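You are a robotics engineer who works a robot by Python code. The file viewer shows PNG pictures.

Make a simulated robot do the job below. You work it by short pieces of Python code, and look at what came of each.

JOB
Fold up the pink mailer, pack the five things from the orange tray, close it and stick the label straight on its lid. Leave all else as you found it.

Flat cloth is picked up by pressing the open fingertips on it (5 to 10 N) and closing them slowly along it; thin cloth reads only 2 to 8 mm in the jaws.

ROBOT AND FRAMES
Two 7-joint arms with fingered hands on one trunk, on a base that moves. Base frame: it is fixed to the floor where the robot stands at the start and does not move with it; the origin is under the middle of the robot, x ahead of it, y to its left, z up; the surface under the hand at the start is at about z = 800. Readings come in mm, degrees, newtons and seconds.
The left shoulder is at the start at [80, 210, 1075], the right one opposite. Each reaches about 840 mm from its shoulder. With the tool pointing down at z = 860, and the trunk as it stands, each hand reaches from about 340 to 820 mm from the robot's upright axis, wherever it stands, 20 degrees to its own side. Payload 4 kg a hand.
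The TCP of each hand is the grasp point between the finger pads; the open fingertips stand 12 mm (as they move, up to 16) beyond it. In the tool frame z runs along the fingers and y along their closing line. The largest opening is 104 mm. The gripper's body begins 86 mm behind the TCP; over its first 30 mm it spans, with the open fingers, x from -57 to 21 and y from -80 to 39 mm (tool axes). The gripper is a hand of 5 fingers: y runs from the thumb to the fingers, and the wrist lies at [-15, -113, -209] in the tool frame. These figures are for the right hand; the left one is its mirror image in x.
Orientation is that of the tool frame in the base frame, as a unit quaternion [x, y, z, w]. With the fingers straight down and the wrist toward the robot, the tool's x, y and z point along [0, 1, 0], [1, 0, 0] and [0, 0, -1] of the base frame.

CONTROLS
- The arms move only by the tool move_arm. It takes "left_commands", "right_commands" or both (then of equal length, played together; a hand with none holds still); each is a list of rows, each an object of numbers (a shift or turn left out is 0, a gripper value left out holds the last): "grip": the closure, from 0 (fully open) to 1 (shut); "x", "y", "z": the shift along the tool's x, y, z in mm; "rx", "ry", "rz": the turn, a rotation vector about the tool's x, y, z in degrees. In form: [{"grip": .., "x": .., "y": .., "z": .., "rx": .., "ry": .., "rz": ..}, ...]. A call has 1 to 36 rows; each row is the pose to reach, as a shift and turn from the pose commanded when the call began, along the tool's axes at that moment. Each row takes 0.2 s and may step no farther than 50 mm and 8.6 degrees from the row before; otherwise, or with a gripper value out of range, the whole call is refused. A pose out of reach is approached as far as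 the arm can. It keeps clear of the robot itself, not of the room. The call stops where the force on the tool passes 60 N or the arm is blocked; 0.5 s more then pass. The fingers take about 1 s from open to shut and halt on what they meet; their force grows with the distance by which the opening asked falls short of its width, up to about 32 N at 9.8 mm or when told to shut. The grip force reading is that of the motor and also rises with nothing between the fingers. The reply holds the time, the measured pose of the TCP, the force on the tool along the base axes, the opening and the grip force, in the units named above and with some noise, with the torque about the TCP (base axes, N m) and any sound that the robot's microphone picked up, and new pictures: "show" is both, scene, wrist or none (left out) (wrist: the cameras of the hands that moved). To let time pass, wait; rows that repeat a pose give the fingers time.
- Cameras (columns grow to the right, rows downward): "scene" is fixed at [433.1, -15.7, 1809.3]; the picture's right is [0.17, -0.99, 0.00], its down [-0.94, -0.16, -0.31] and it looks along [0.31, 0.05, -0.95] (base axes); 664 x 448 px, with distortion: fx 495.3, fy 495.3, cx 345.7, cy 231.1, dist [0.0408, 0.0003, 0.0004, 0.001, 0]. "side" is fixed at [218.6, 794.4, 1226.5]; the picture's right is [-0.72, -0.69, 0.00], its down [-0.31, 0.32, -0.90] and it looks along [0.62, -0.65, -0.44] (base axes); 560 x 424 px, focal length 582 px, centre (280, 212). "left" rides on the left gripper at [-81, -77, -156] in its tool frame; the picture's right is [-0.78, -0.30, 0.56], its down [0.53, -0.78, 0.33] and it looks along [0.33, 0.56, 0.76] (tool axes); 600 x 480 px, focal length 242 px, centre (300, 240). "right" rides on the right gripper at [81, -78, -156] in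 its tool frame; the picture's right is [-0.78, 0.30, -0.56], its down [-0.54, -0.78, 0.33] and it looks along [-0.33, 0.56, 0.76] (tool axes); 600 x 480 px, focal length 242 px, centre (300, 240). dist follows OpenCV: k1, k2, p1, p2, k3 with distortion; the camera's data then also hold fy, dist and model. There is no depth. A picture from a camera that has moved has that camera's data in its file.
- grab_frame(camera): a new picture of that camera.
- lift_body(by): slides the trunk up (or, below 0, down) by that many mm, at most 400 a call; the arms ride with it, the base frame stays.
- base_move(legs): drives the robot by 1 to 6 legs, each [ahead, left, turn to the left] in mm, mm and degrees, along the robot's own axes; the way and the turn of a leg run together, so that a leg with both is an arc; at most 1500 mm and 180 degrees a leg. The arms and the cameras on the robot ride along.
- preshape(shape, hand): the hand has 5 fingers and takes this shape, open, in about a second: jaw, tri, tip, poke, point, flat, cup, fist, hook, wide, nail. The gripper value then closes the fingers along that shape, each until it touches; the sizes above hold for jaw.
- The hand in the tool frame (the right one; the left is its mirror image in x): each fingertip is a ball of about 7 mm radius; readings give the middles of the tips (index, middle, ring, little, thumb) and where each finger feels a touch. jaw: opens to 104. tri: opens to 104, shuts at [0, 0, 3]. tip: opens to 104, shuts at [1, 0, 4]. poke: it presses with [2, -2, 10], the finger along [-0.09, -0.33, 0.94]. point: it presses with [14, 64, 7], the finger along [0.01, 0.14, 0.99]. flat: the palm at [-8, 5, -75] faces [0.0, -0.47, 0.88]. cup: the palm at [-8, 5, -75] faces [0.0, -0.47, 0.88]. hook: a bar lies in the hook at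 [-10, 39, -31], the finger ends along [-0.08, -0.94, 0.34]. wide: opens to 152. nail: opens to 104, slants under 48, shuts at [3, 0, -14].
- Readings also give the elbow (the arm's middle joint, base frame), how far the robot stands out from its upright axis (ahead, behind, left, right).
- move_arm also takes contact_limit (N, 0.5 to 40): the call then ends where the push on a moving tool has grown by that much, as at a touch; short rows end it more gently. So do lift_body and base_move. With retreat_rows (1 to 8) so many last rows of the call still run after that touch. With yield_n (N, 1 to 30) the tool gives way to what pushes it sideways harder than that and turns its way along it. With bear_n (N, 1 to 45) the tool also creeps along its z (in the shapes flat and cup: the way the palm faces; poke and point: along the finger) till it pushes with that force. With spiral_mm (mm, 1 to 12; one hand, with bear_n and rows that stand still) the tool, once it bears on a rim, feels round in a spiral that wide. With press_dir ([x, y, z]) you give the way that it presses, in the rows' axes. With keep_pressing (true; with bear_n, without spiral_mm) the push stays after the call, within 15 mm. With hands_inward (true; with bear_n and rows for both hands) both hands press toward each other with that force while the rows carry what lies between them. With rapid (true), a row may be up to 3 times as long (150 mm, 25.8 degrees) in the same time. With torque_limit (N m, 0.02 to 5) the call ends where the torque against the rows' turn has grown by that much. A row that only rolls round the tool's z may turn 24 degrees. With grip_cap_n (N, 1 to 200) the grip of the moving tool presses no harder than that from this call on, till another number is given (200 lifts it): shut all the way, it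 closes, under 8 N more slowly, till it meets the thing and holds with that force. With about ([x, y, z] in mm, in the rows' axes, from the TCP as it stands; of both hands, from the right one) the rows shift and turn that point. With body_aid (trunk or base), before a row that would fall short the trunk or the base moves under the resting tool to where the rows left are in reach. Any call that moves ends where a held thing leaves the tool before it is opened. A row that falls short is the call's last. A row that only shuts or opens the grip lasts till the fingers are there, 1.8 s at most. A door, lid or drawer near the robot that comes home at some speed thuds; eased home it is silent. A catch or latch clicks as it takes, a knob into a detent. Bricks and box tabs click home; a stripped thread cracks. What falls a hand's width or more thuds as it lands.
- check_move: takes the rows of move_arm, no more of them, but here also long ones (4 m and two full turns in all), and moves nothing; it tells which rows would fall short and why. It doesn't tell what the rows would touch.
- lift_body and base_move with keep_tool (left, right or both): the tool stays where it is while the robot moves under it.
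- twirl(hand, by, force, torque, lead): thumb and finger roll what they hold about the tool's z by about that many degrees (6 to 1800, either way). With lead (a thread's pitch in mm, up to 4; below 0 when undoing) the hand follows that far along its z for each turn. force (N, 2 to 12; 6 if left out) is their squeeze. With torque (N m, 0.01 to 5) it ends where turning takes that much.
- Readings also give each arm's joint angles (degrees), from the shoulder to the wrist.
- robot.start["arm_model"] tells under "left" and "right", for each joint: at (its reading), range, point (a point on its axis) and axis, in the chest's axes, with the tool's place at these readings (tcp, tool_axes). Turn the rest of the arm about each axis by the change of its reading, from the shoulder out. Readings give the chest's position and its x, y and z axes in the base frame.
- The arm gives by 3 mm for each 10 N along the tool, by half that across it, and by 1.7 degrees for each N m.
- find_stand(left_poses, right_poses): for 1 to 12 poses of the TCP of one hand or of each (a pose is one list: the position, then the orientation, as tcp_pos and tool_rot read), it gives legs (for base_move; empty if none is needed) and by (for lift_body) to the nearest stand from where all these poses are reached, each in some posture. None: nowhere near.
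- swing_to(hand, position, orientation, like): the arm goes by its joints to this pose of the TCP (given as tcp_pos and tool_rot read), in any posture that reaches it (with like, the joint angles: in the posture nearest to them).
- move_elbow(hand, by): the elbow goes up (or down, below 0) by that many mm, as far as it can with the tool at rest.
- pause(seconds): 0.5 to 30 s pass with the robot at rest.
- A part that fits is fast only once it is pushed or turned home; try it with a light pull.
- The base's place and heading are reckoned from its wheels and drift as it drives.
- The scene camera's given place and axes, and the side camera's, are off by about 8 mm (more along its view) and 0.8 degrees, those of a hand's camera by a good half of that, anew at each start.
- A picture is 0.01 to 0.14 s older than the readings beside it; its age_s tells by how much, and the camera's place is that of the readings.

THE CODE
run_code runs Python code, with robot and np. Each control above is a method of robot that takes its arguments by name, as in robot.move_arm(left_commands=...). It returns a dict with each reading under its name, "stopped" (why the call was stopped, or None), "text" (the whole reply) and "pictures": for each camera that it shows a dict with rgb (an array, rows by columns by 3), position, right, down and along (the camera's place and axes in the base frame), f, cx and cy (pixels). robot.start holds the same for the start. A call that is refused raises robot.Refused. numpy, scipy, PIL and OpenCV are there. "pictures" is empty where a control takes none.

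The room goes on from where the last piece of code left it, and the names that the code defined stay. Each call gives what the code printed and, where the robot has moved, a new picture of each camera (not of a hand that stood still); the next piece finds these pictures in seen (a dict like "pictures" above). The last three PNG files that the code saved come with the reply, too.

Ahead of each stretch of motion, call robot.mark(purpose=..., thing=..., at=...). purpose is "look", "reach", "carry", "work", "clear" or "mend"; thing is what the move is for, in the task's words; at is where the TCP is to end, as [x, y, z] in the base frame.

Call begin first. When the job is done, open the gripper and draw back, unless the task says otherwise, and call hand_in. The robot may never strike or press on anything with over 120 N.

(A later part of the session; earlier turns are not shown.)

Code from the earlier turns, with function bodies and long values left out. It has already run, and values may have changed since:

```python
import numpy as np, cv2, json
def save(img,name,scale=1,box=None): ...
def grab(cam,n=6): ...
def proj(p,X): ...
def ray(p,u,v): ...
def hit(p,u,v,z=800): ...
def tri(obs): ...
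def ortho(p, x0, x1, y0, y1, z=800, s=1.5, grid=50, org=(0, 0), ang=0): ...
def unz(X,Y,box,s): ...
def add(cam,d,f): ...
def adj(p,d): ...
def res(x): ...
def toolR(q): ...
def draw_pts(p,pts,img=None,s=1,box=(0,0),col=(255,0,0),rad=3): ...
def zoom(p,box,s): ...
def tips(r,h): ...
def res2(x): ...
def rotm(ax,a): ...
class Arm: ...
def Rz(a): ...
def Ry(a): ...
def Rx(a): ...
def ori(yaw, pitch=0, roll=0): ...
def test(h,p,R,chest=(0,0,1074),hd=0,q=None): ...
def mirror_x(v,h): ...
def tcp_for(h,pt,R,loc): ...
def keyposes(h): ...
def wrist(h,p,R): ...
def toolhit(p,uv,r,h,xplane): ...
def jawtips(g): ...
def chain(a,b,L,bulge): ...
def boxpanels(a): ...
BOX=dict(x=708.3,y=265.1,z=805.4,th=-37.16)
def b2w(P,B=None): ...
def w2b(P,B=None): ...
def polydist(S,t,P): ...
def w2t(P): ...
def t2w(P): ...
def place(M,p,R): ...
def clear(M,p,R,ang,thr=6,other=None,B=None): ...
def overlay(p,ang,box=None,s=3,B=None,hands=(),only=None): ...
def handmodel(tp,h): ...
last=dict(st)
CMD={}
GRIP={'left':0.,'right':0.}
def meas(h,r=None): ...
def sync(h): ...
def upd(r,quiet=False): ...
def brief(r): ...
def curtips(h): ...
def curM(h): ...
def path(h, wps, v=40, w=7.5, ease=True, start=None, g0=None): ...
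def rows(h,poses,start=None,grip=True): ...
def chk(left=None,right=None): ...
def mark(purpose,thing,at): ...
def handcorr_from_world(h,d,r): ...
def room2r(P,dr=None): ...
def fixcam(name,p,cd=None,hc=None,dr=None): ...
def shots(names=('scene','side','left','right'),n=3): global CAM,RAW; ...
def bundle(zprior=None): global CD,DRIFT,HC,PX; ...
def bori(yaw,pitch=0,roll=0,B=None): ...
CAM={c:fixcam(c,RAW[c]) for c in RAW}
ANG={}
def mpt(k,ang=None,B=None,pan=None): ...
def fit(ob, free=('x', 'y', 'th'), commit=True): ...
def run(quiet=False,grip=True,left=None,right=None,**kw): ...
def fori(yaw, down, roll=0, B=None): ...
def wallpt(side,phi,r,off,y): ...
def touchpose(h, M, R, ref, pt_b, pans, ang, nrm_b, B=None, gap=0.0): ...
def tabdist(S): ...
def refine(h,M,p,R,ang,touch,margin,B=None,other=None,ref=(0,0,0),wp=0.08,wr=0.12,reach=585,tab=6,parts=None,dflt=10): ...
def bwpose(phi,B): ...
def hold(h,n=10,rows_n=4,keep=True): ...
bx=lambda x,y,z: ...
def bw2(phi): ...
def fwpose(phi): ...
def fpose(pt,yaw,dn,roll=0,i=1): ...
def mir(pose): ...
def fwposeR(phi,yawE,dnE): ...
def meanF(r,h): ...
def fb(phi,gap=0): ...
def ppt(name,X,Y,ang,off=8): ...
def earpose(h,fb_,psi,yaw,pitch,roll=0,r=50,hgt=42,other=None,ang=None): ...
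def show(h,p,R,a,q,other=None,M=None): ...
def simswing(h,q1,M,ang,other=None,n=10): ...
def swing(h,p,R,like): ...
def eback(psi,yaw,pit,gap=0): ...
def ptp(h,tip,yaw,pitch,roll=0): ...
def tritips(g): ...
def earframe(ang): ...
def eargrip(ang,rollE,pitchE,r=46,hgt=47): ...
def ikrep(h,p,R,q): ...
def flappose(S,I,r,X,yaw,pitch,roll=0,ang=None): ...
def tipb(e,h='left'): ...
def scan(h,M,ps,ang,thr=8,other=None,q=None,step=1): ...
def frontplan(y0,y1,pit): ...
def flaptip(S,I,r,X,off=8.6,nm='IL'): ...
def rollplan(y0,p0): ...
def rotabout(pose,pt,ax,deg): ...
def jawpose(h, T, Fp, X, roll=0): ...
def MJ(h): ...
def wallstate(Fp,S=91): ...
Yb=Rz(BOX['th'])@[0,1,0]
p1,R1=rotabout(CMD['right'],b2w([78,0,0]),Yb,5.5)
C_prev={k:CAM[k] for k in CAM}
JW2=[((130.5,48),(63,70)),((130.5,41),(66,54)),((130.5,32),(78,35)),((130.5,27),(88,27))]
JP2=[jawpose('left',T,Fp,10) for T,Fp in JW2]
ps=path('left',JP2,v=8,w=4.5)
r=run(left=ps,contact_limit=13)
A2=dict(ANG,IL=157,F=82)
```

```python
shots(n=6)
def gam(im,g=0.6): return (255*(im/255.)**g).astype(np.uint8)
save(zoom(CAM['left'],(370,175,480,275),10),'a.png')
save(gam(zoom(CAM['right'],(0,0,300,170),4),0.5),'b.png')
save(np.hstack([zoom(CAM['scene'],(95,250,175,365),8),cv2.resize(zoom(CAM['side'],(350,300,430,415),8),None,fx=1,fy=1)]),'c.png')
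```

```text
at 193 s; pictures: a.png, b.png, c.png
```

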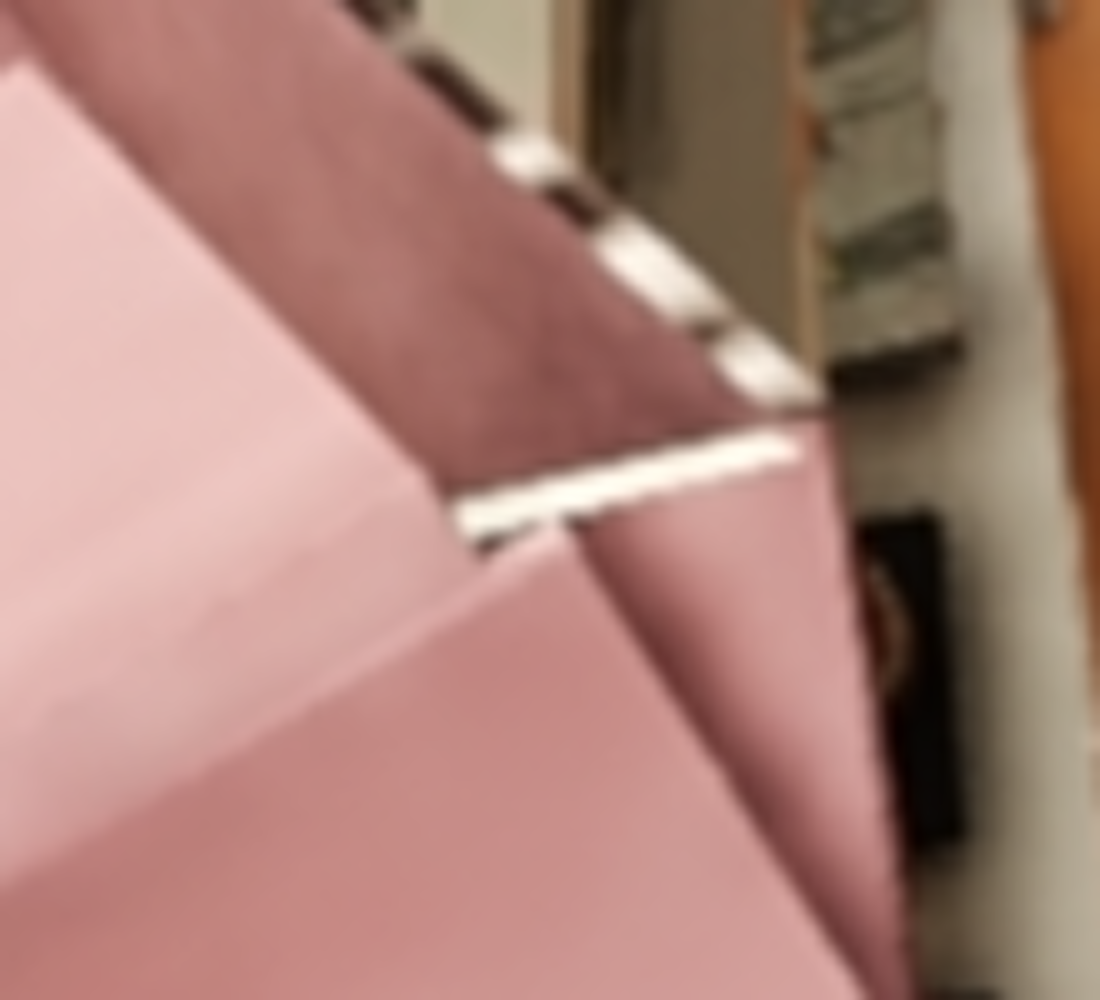

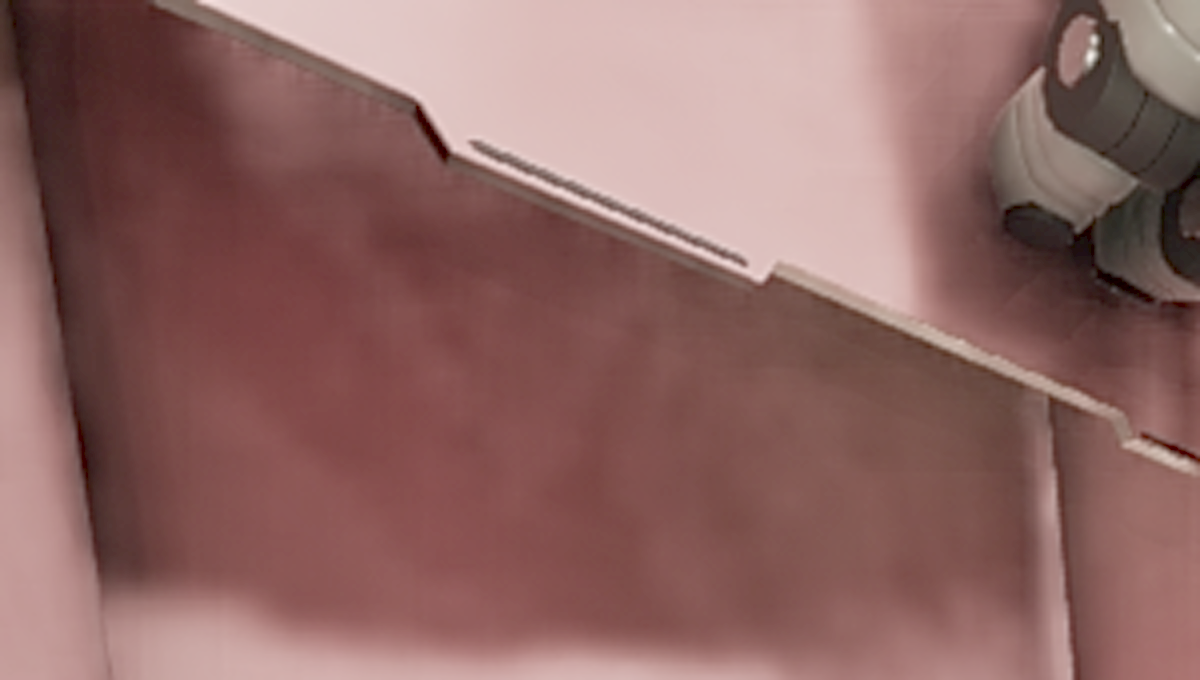

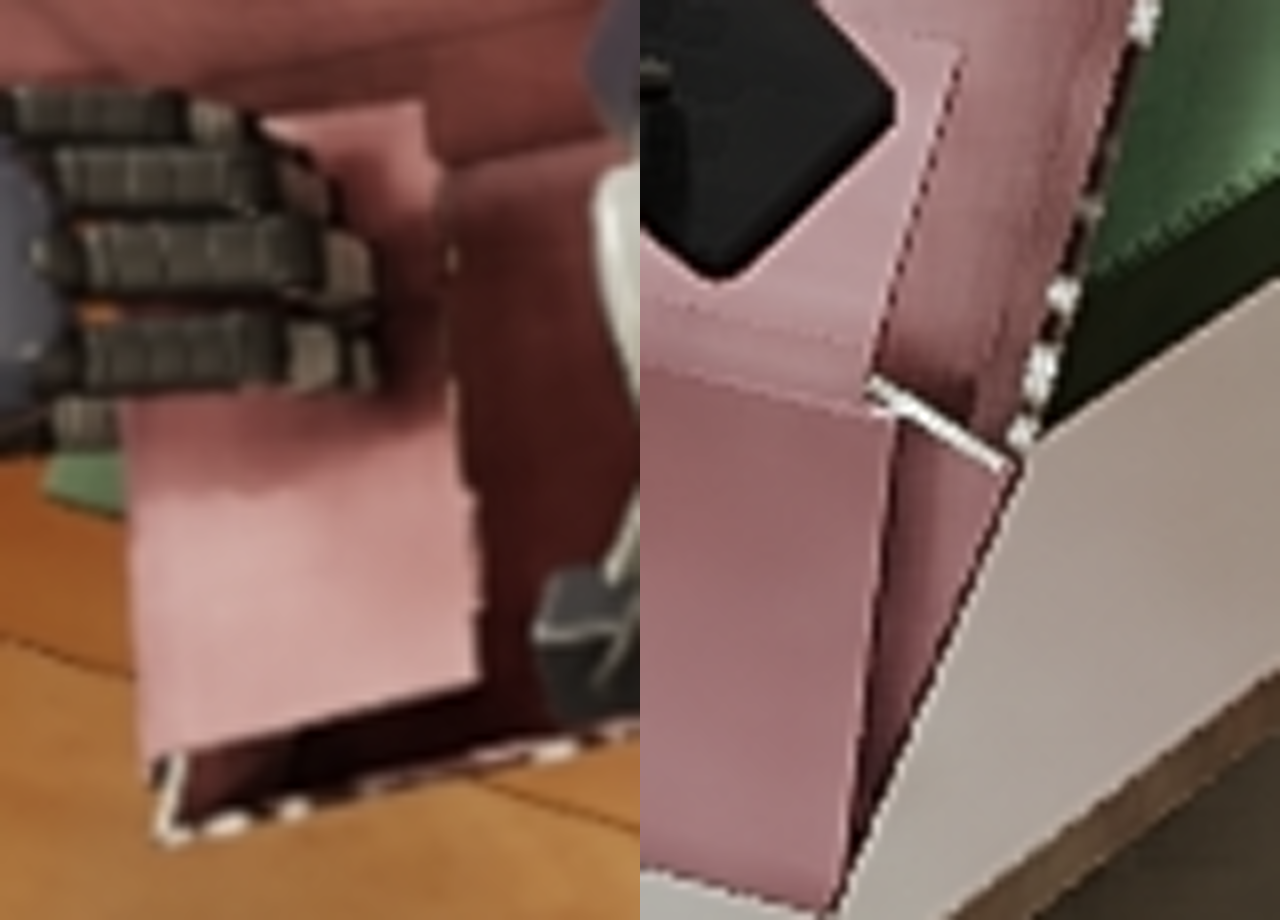

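```python
sync('left'); GRIP['left']=0.5
e=jawpose('left',(134,62),(77,99),11); print(e[2])
mark('mend','pink mailer: left side wall back to upright, ears out',e[0])
r=run(left=path('left',[(e[0],e[1],0.46)],v=7,w=4))
print(np.round(curtips('left'),1)); print(w2b(tips(last,'left')))
shots(n=4)
save(overlay(CAM['left'],dict(ANG,SL=89,IL=72,pL=60,F=78,eFL=92),(330,130,500,330),6),'a.png')
save(gam(zoom(CAM['right'],(0,0,400,200),3),0.6),'b.png')
save(np.hstack([zoom(CAM['scene'],(90,250,170,365),8),zoom(CAM['side'],(350,300,430,415),8)]),'c.png')
```

```text
0.4908089612295382
t 194.7 stopped: None
  left box [ 11.5 107.7  80.7] w [528.3, 450.6, 883.2] F [-0.8, -0.6, 0.5] gap 56.8 gf 0.0 elb [214.9, 629.9, 825.3]
  right box [ 52.5 -71.9  51.3] w [635.5, 300.8, 853.8] F [-1.2, 0.0, 2.0] gap 0.0 gf 31.5 elb [332.1, 130.1, 887.9]
  > left_touch: [-, [11.3, 34.0, 12.7], -, -, -]
  > right_touch: [[8.9, -0.6, 4.3], [-7.6, -2.5, 2.2], -, -, [0.7, -4.2, 1.5]]
  > left joints allow a turn about the tool's z of: [180.0, -110.0]
[[  6.1  34.9   4.3]
 [-11.6  34.9   4.3]
 [-27.3  34.9   0.2]
 [-43.4  37.7 -11.7]
 [  0.2 -36.5   2.9]]
[[  5.5  75.9  95.7]
 [ 23.2  75.9  95.6]
 [ 39.   78.1  99. ]
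 [ 55.1  82.1 110.5]
 [ 11.2 137.1  58.8]]
at 195 s; pictures: scene, left, side, a.png, b.png, c.png
```

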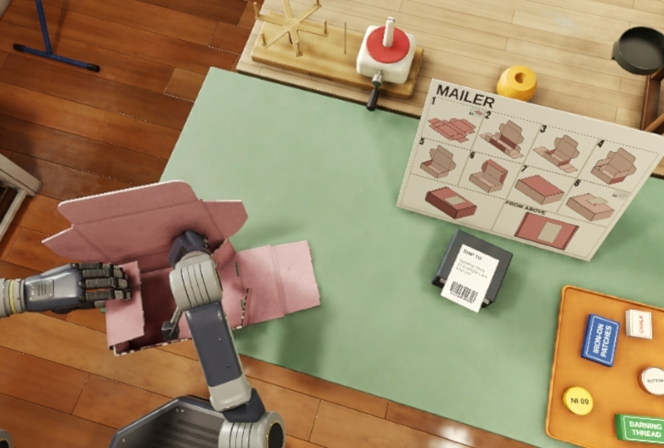

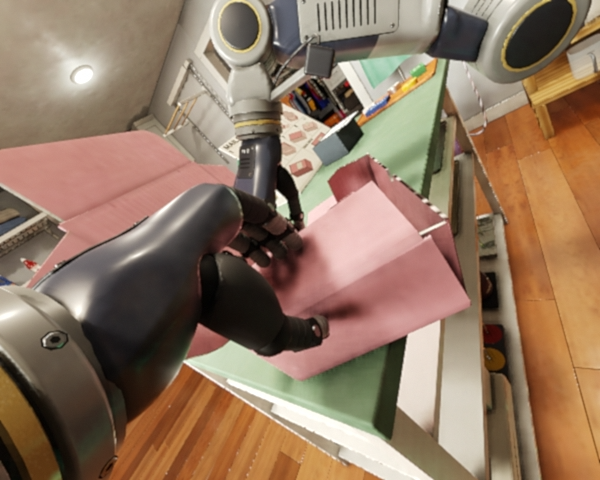

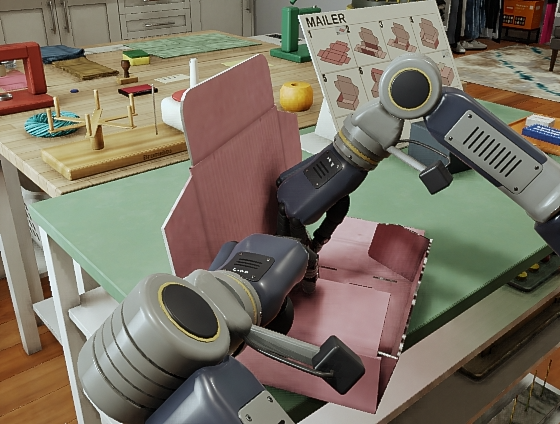

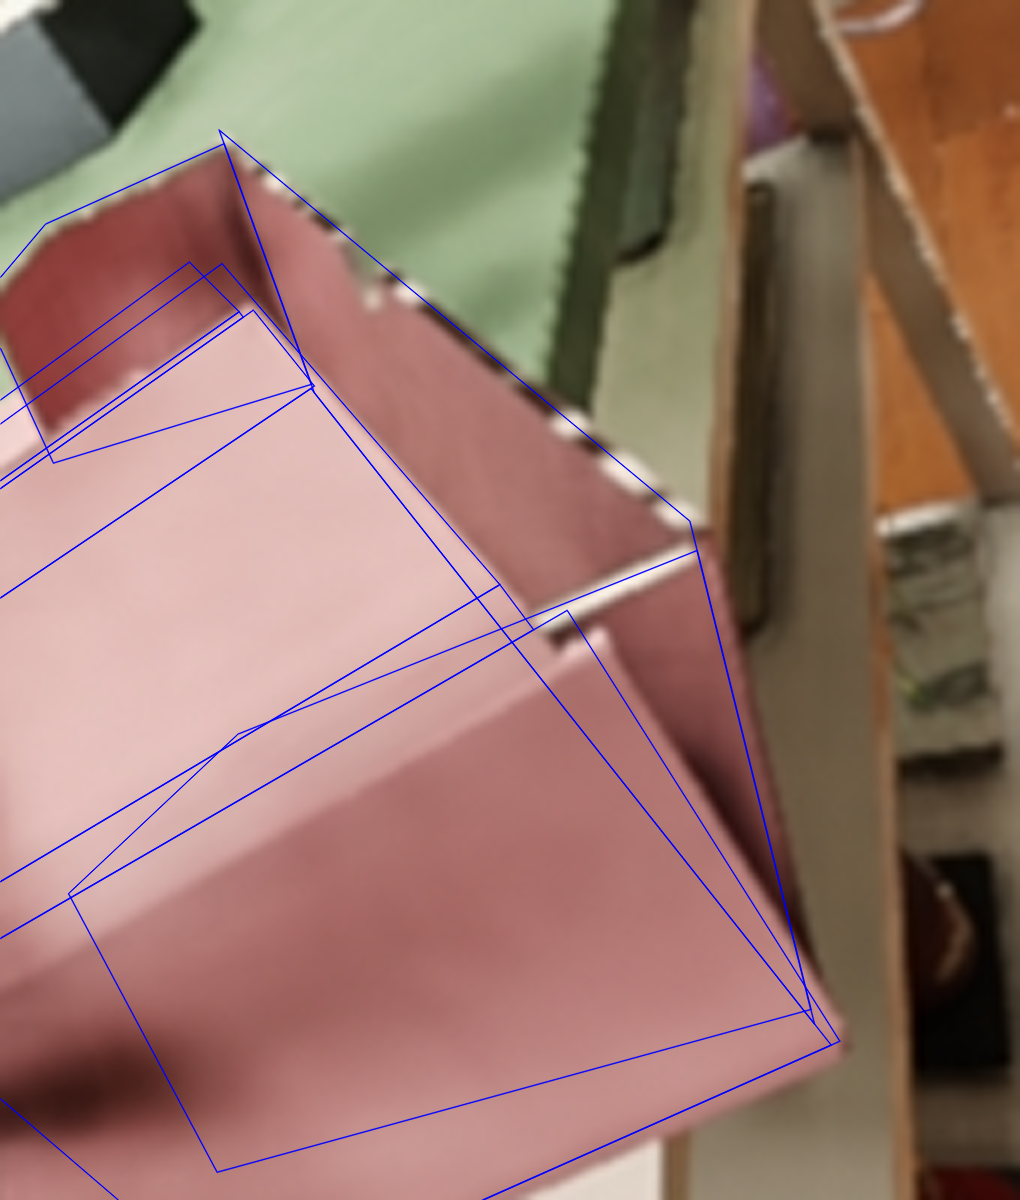

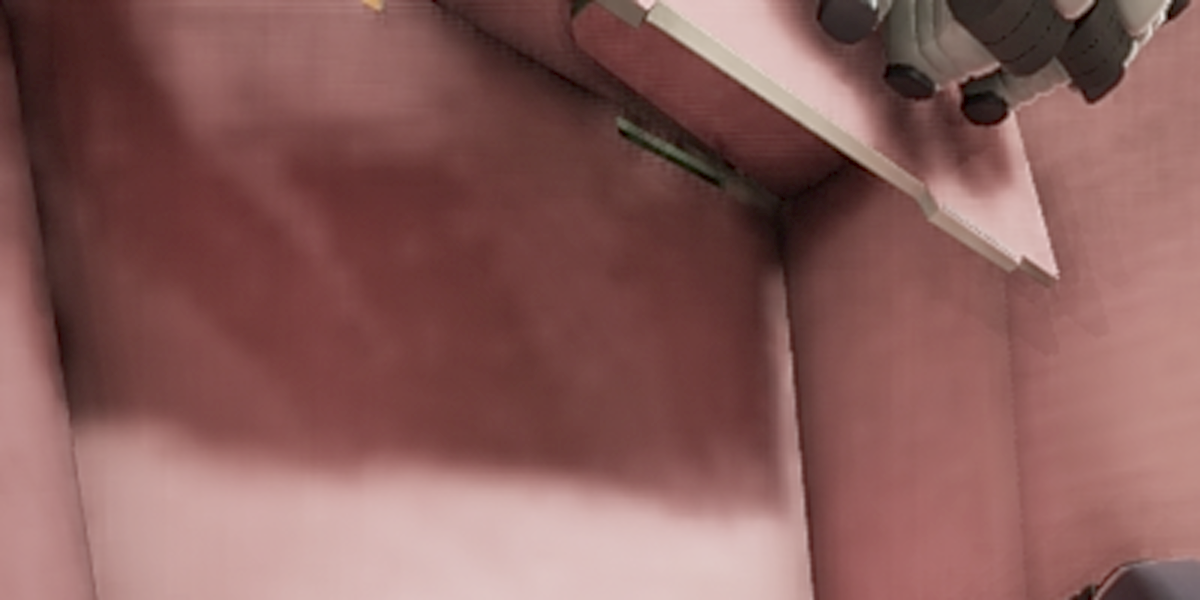

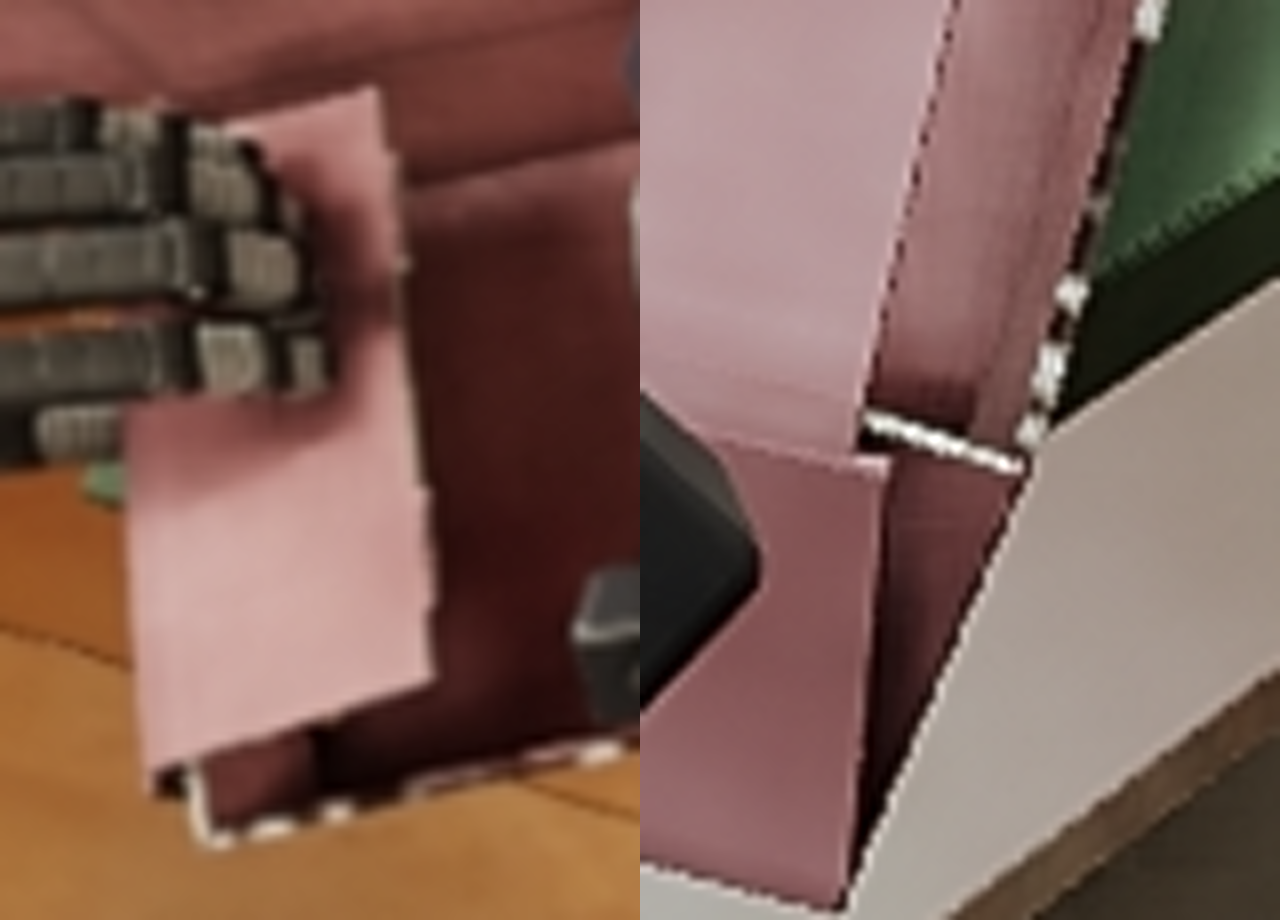

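```python
JW3=[((132.3,56),(69.5,82)),((132,49),(71,66)),((131.7,41),(78.5,47)),((131.3,31),(91,31))]
JP3=[jawpose('left',T,Fp,11) for T,Fp in JW3]; print([round(e[2],2) for e in JP3])
mark('work','pink mailer: roll the left inner wall down',JP3[-1][0])
ps=path('left',JP3,v=7,w=4)
r=run(left=ps,contact_limit=14)
print(np.round(curtips('left'),1)); print(w2b(tips(last,'left'))); print(last['left_ft_torque'])
shots(n=4)
save(overlay(CAM['left'],dict(ANG,SL=89.5,IL=160,pL=80,F=82,eFL=90),(230,80,500,400),3.5),'a.png')
save(gam(zoom(CAM['right'],(0,0,400,200),3),0.6),'b.png')
save(np.hstack([zoom(CAM['scene'],(90,250,170,365),8),zoom(CAM['side'],(350,300,430,415),8)]),'c.png')
```

```text
[0.49, 0.54, 0.63, 0.76]
t 196.9 stopped: stopped in row 8 (left hand): the force on the tool changed by as much as was asked; the commanded pose now lies on the row's line, as far along as the tool got
  left box [ 10.8 102.6  59.4] w [529.6, 445.6, 861.9] F [-0.1, 0.1, 3.6] gap 43.3 gf 5.3 elb [272.5, 655.5, 835.8]
  right box [ 53.4 -72.   51.5] w [636.4, 301.0, 854.0] F [-0.7, 0.2, 1.4] gap 0.0 gf 31.8 elb [332.1, 130.1, 887.9]
  > left_touch: [[-6.2, 25.4, 8.3], [12.4, 30.2, 10.8], -, -, [0.1, -20.0, 3.8]]
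  > right_touch: [[9.6, -0.7, 4.2], [-8.4, -1.6, 1.8], -, -, [0.5, -3.6, 2.5]]
  > left joints allow a turn about the tool's z of: [180.0, -100.0]
  > stopped in row 8 (left hand): the force on the tool changed by as much as was asked; the commanded pose now lies on the row's line, as far along as the tool got
[[  5.8  28.6   4.5]
 [-11.6  31.2   3.8]
 [-26.6  26.7   0.4]
 [-41.8  26.9 -12.4]
 [  0.1 -27.4   2.3]]
[[  5.   73.7  60.8]
 [ 22.4  71.3  61.9]
 [ 37.4  76.4  64.3]
 [ 52.6  78.8  76.8]
 [ 10.7 129.   51.6]]
[-0.09, -0.02, 0.01]
at 197 s; pictures: scene, left, side, a.png, b.png, c.png
```

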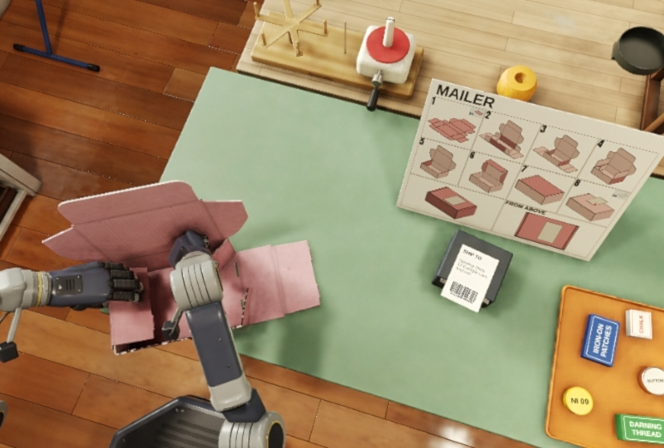

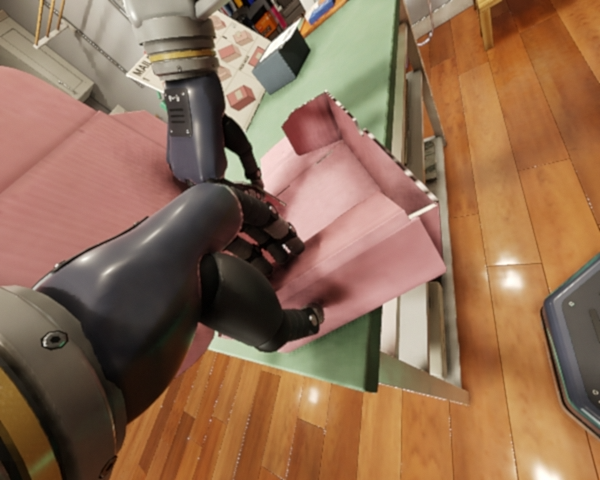

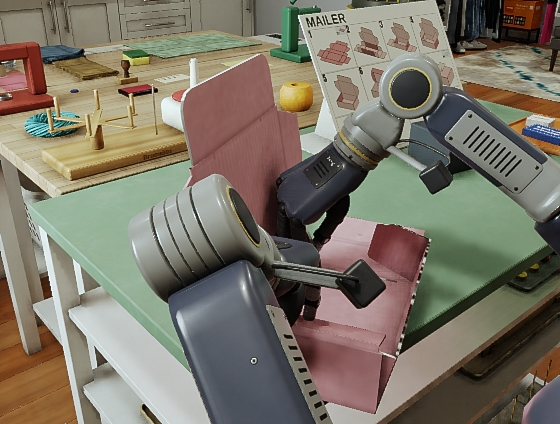

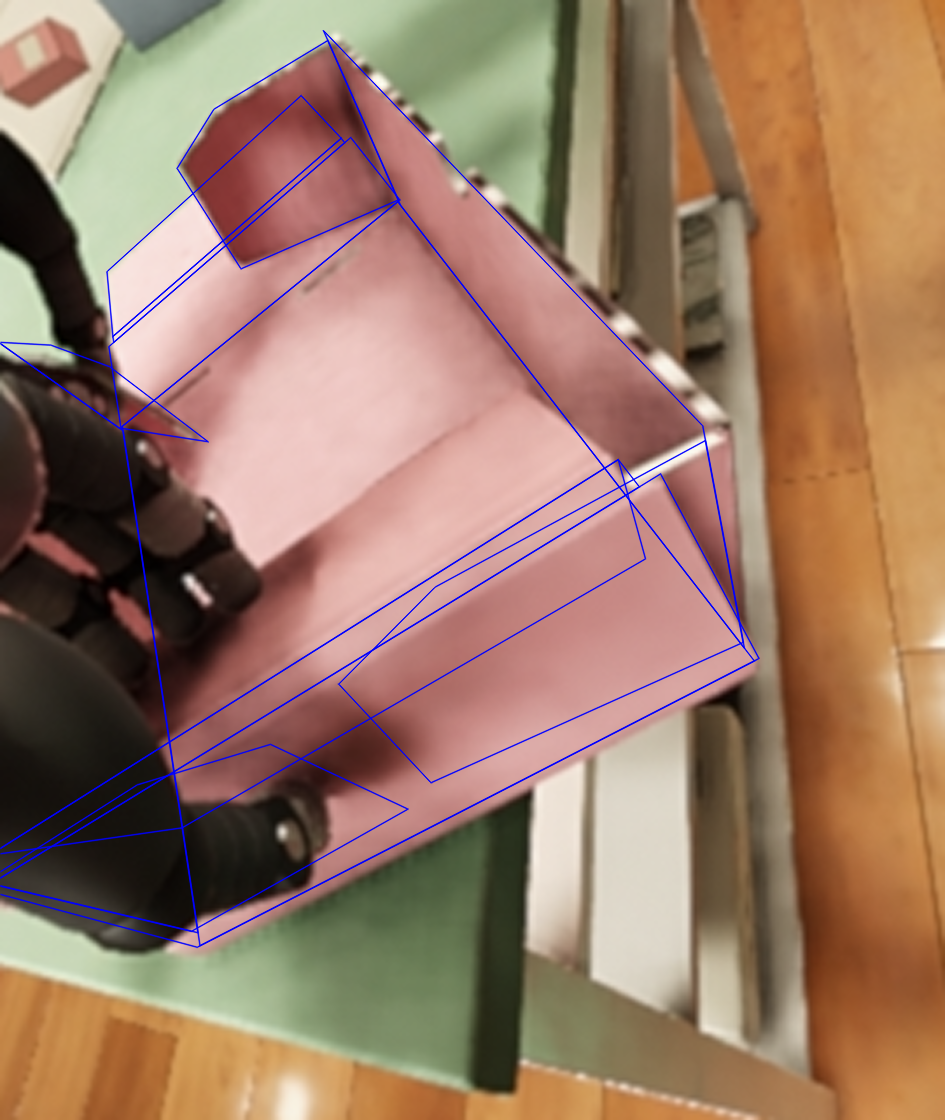

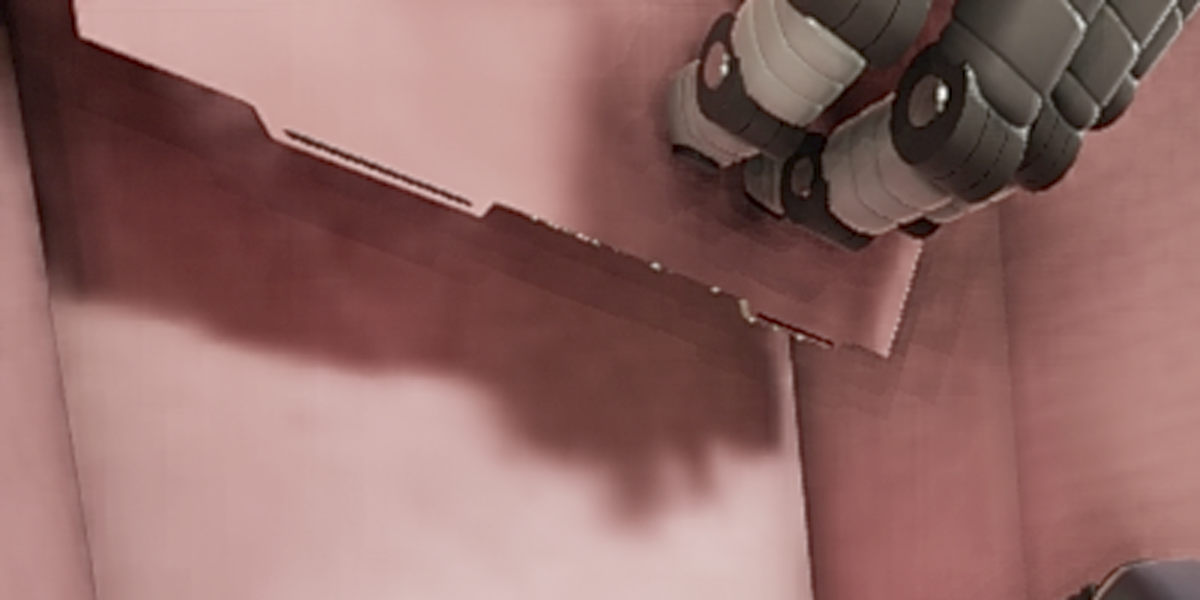

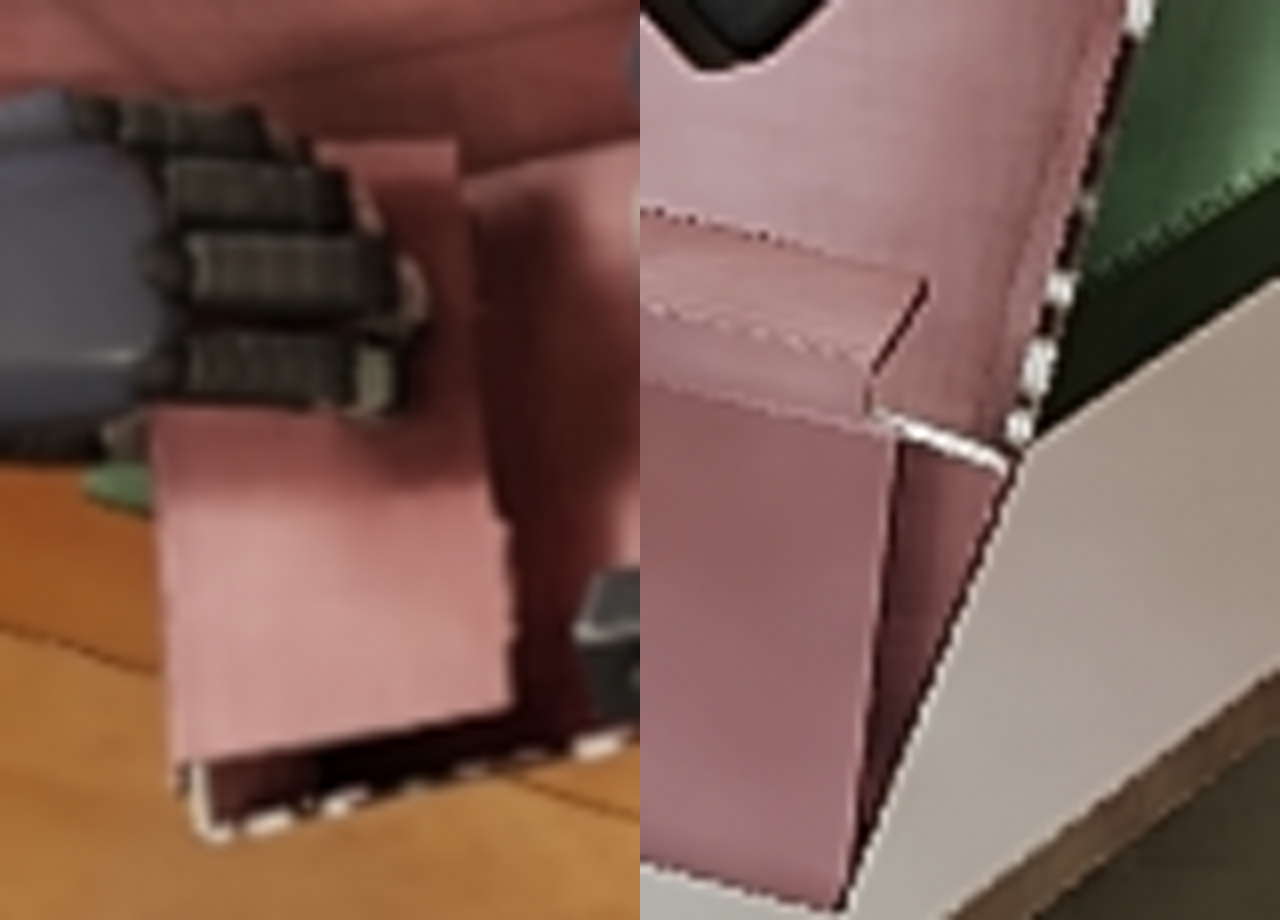

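```python
sync('left'); GRIP['left']=0.6
JW4=[((131.5,49),(79,47)),((131.3,45),(88,36)),((131.2,42),(97,31))]
JP4=[jawpose('left',T,Fp,11) for T,Fp in JW4]; print([round(e[2],2) for e in JP4])
OR=place(curM('right'),*meas('right'))
ps=path('left',JP4,v=6,w=4); chk(left=ps)
print(clear(MJ('left')(0.8),JP4[-1][0],JP4[-1][1],dict(ANG,SL=90,IL=165,pL=80),8,OR))
r=run(left=ps,contact_limit=22)
print(np.round(curtips('left'),1)); print(w2b(tips(last,'left'))); print(last['left_ft_torque'])
shots(n=4)
save(overlay(CAM['left'],dict(ANG,SL=89.5,IL=165,pL=80,F=82,eFL=90),(230,80,500,400),3.5),'a.png')
save(gam(zoom(CAM['right'],(0,0,400,200),3),0.6),'b.png')
save(np.hstack([zoom(CAM['scene'],(90,250,170,365),8),zoom(CAM['side'],(350,300,430,415),8)]),'c.png')
```

```text
[0.64, 0.72, 0.8]
check: every row is in reach
left fingertips at the last pose, as now bent (base frame): [[530.0, 429.0, 827.0], [546.0, 434.0, 827.0], [561.0, 443.0, 832.0], [575.0, 445.0, 843.0], [515.0, 480.0, 847.0]]
eBL-th2:-1 SL-th2:-8 PL-th2:-7 IL-mf3:-3
t 198.7 stopped: stopped in row 6 (left hand): the force on the tool changed by as much as was asked; the commanded pose now lies on the row's line, as far along as the tool got
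  left box [ 12.2 103.7  61.4] w [530.5, 447.2, 863.9] F [-0.7, 0.4, 4.1] gap 42.2 gf 4.8 elb [320.9, 663.1, 855.6]
  right box [ 53.6 -72.1  51.6] w [636.6, 301.0, 854.1] F [-0.2, 0.8, 1.7] gap 0.0 gf 31.4 elb [332.1, 130.1, 887.9]
  > left_touch: [[-8.2, 25.7, 9.7], [11.1, 28.0, 10.8], [31.5, 22.9, 8.4], -, [0.4, -20.3, 1.7]]
  > right_touch: [[9.0, 0.2, 3.9], [-7.4, -2.0, 1.9], -, -, [0.8, -4.0, 1.9]]
  > left joints allow a turn about the tool's z of: [170.0, -80.0]
  > stopped in row 6 (left hand): the force on the tool changed by as much as was asked; the commanded pose now lies on the row's line, as far along as the tool got
[[  6.1  27.5   3.7]
 [-10.8  28.8   2.2]
 [-28.   23.9   0.3]
 [-41.7  26.  -12. ]
 [  0.2 -26.5   2.5]]
[[  6.3  76.3  57.2]
 [ 23.2  75.   58.8]
 [ 40.3  80.   60.9]
 [ 54.   77.7  73.3]
 [ 11.9 130.3  59.3]]
[-0.06, -0.02, 0.01]
at 199 s; pictures: scene, left, side, a.png, b.png, c.png
```

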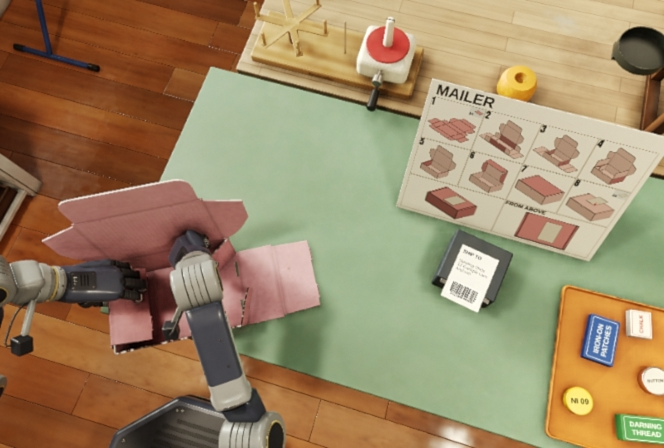

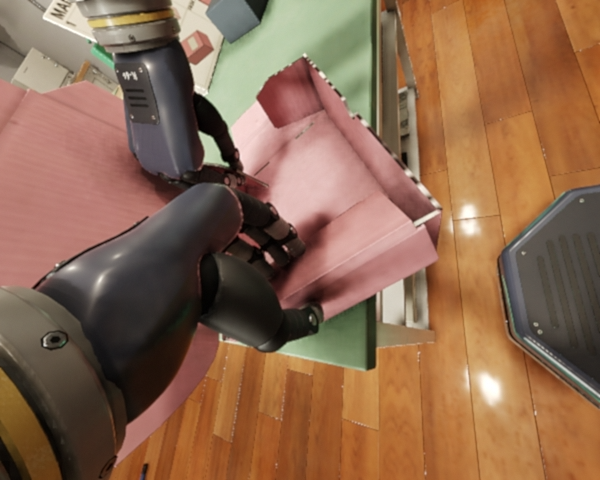

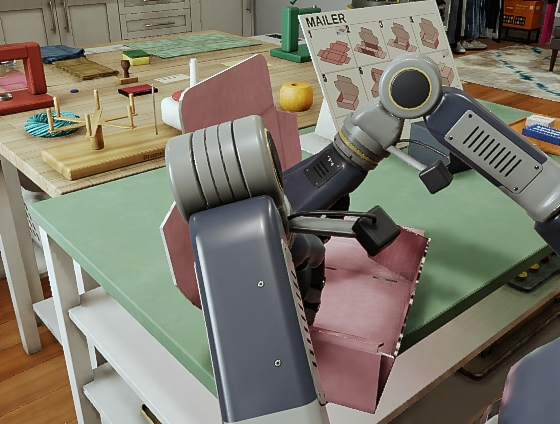

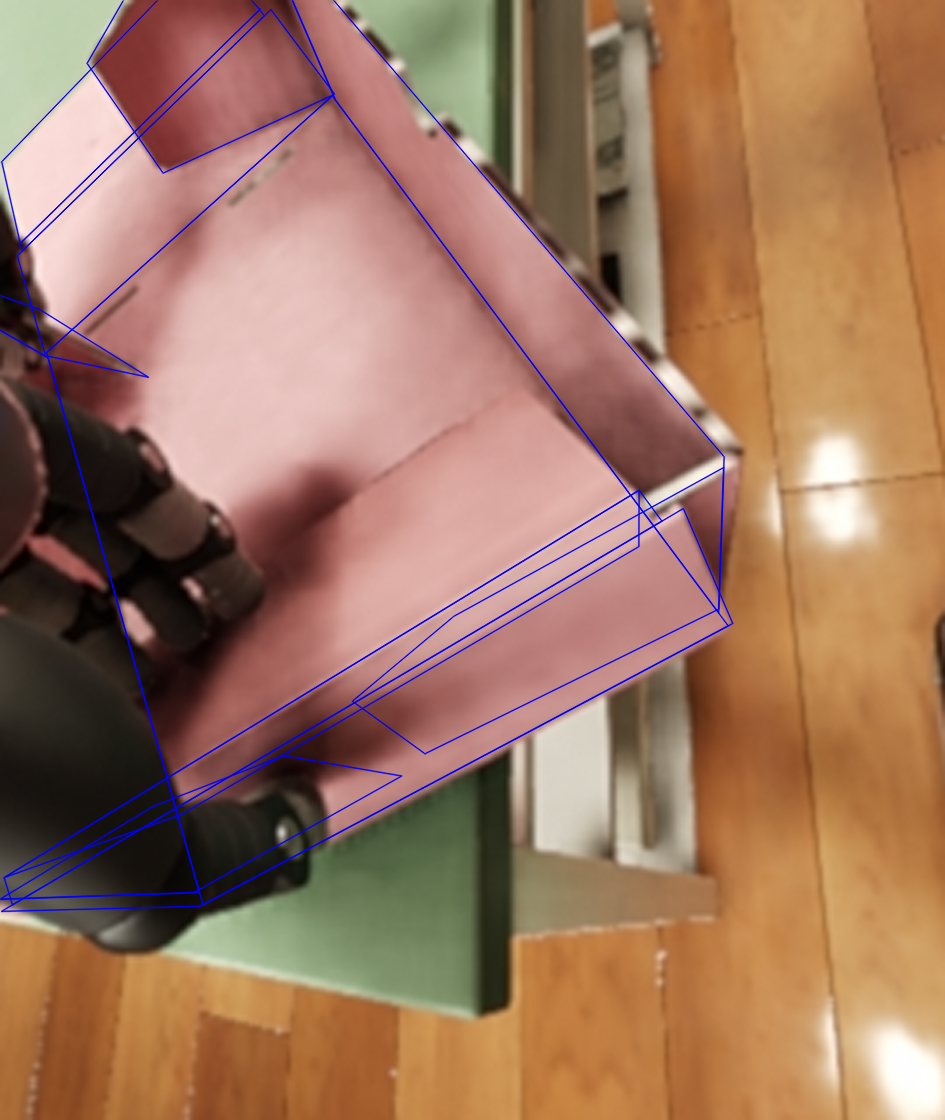

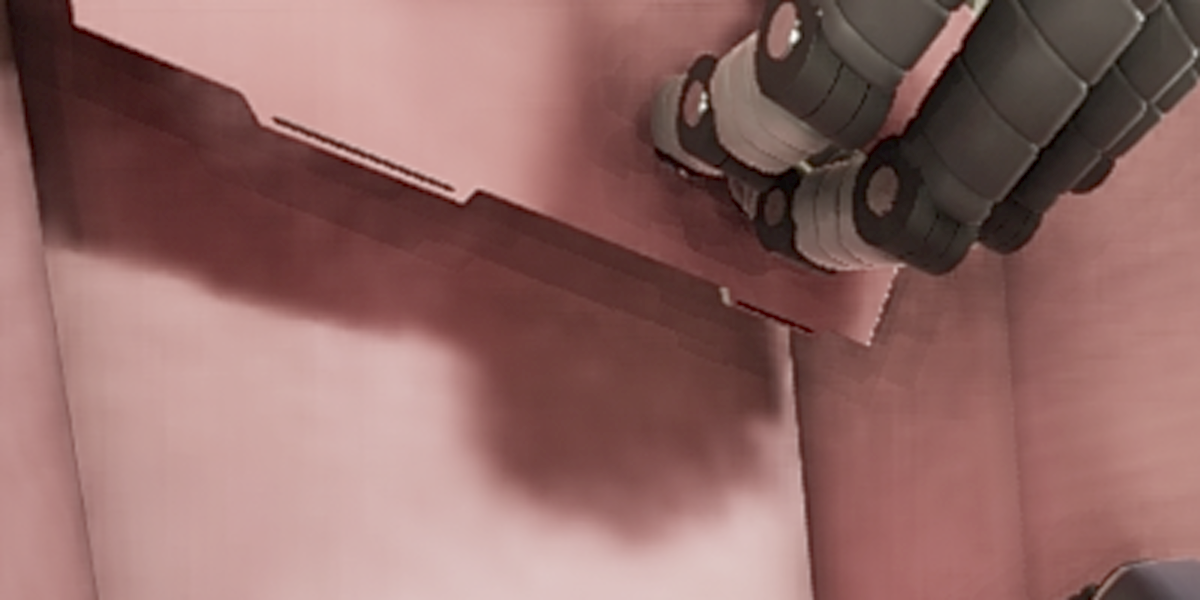

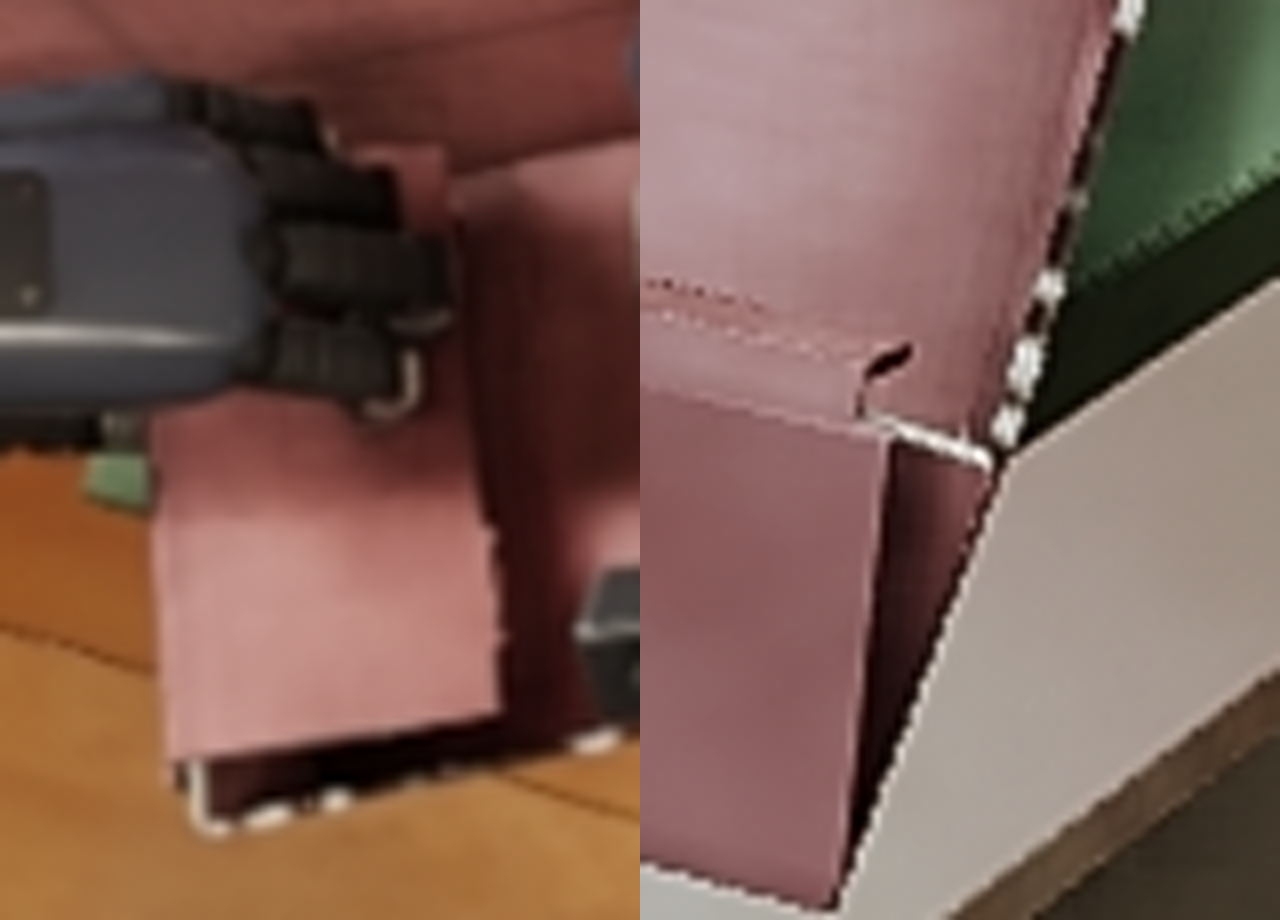

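```python
sync('left'); GRIP['left']=0.6
e=jawpose('left',(131.5,47),(82,44),11); print(e[2])
ps=path('left',[e],v=4,w=3)
r=run(left=ps+[ps[-1]]*5)
print(np.round(curtips('left'),1)); print(w2b(tips(last,'left'))); print(last['left_ft_torque'])
shots(n=4)
save(overlay(CAM['left'],dict(ANG,SL=89.5,IL=140,pL=65,F=82,eFL=90),(230,80,500,400),3.5),'a.png')
save(gam(zoom(CAM['right'],(0,0,400,200),3),0.6),'b.png')
save(np.hstack([zoom(CAM['scene'],(90,250,170,365),8),zoom(CAM['side'],(350,300,430,415),8)]),'c.png')
```

```text
0.6673959061110614
t 200.7 stopped: None
  left box [ 12.2 103.3  55.3] w [530.6, 446.8, 857.8] F [1.1, -0.4, 22.9] gap 41.9 gf 5.4 elb [319.3, 660.9, 859.5]
  right box [ 53.1 -72.1  51.5] w [636.1, 300.8, 854.0] F [-0.5, 0.6, 1.8] gap 0.0 gf 31.9 elb [332.1, 130.1, 887.9]
  > left_mean force: [1.41, -0.68, 22.59]
  > left_touch: [[-9.0, 27.0, 10.9], [11.2, 26.8, 11.3], [30.3, 22.9, 7.9], -, [-0.2, -20.1, 2.4]]
  > right_mean force: [0.27, -0.03, 0.62]
  > right_touch: [[6.9, 0.4, 4.7], [-7.8, -1.4, 1.4], -, -, [-0.3, -4.1, 2.5]]
  > left joints allow a turn about the tool's z of: [170.0, -80.0]
[[  6.1  27.5   3.7]
 [-10.8  28.8   2.2]
 [-28.   23.9   0.3]
 [-41.7  26.  -12. ]
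 [  0.2 -26.5   2.5]]
[[  6.2  76.   50.5]
 [ 23.1  74.7  52.1]
 [ 40.3  79.6  54.4]
 [ 53.8  77.   66.8]
 [ 11.9 129.9  53.8]]
[-0.47, -0.23, 0.03]
at 201 s; pictures: scene, left, side, a.png, b.png, c.png
```

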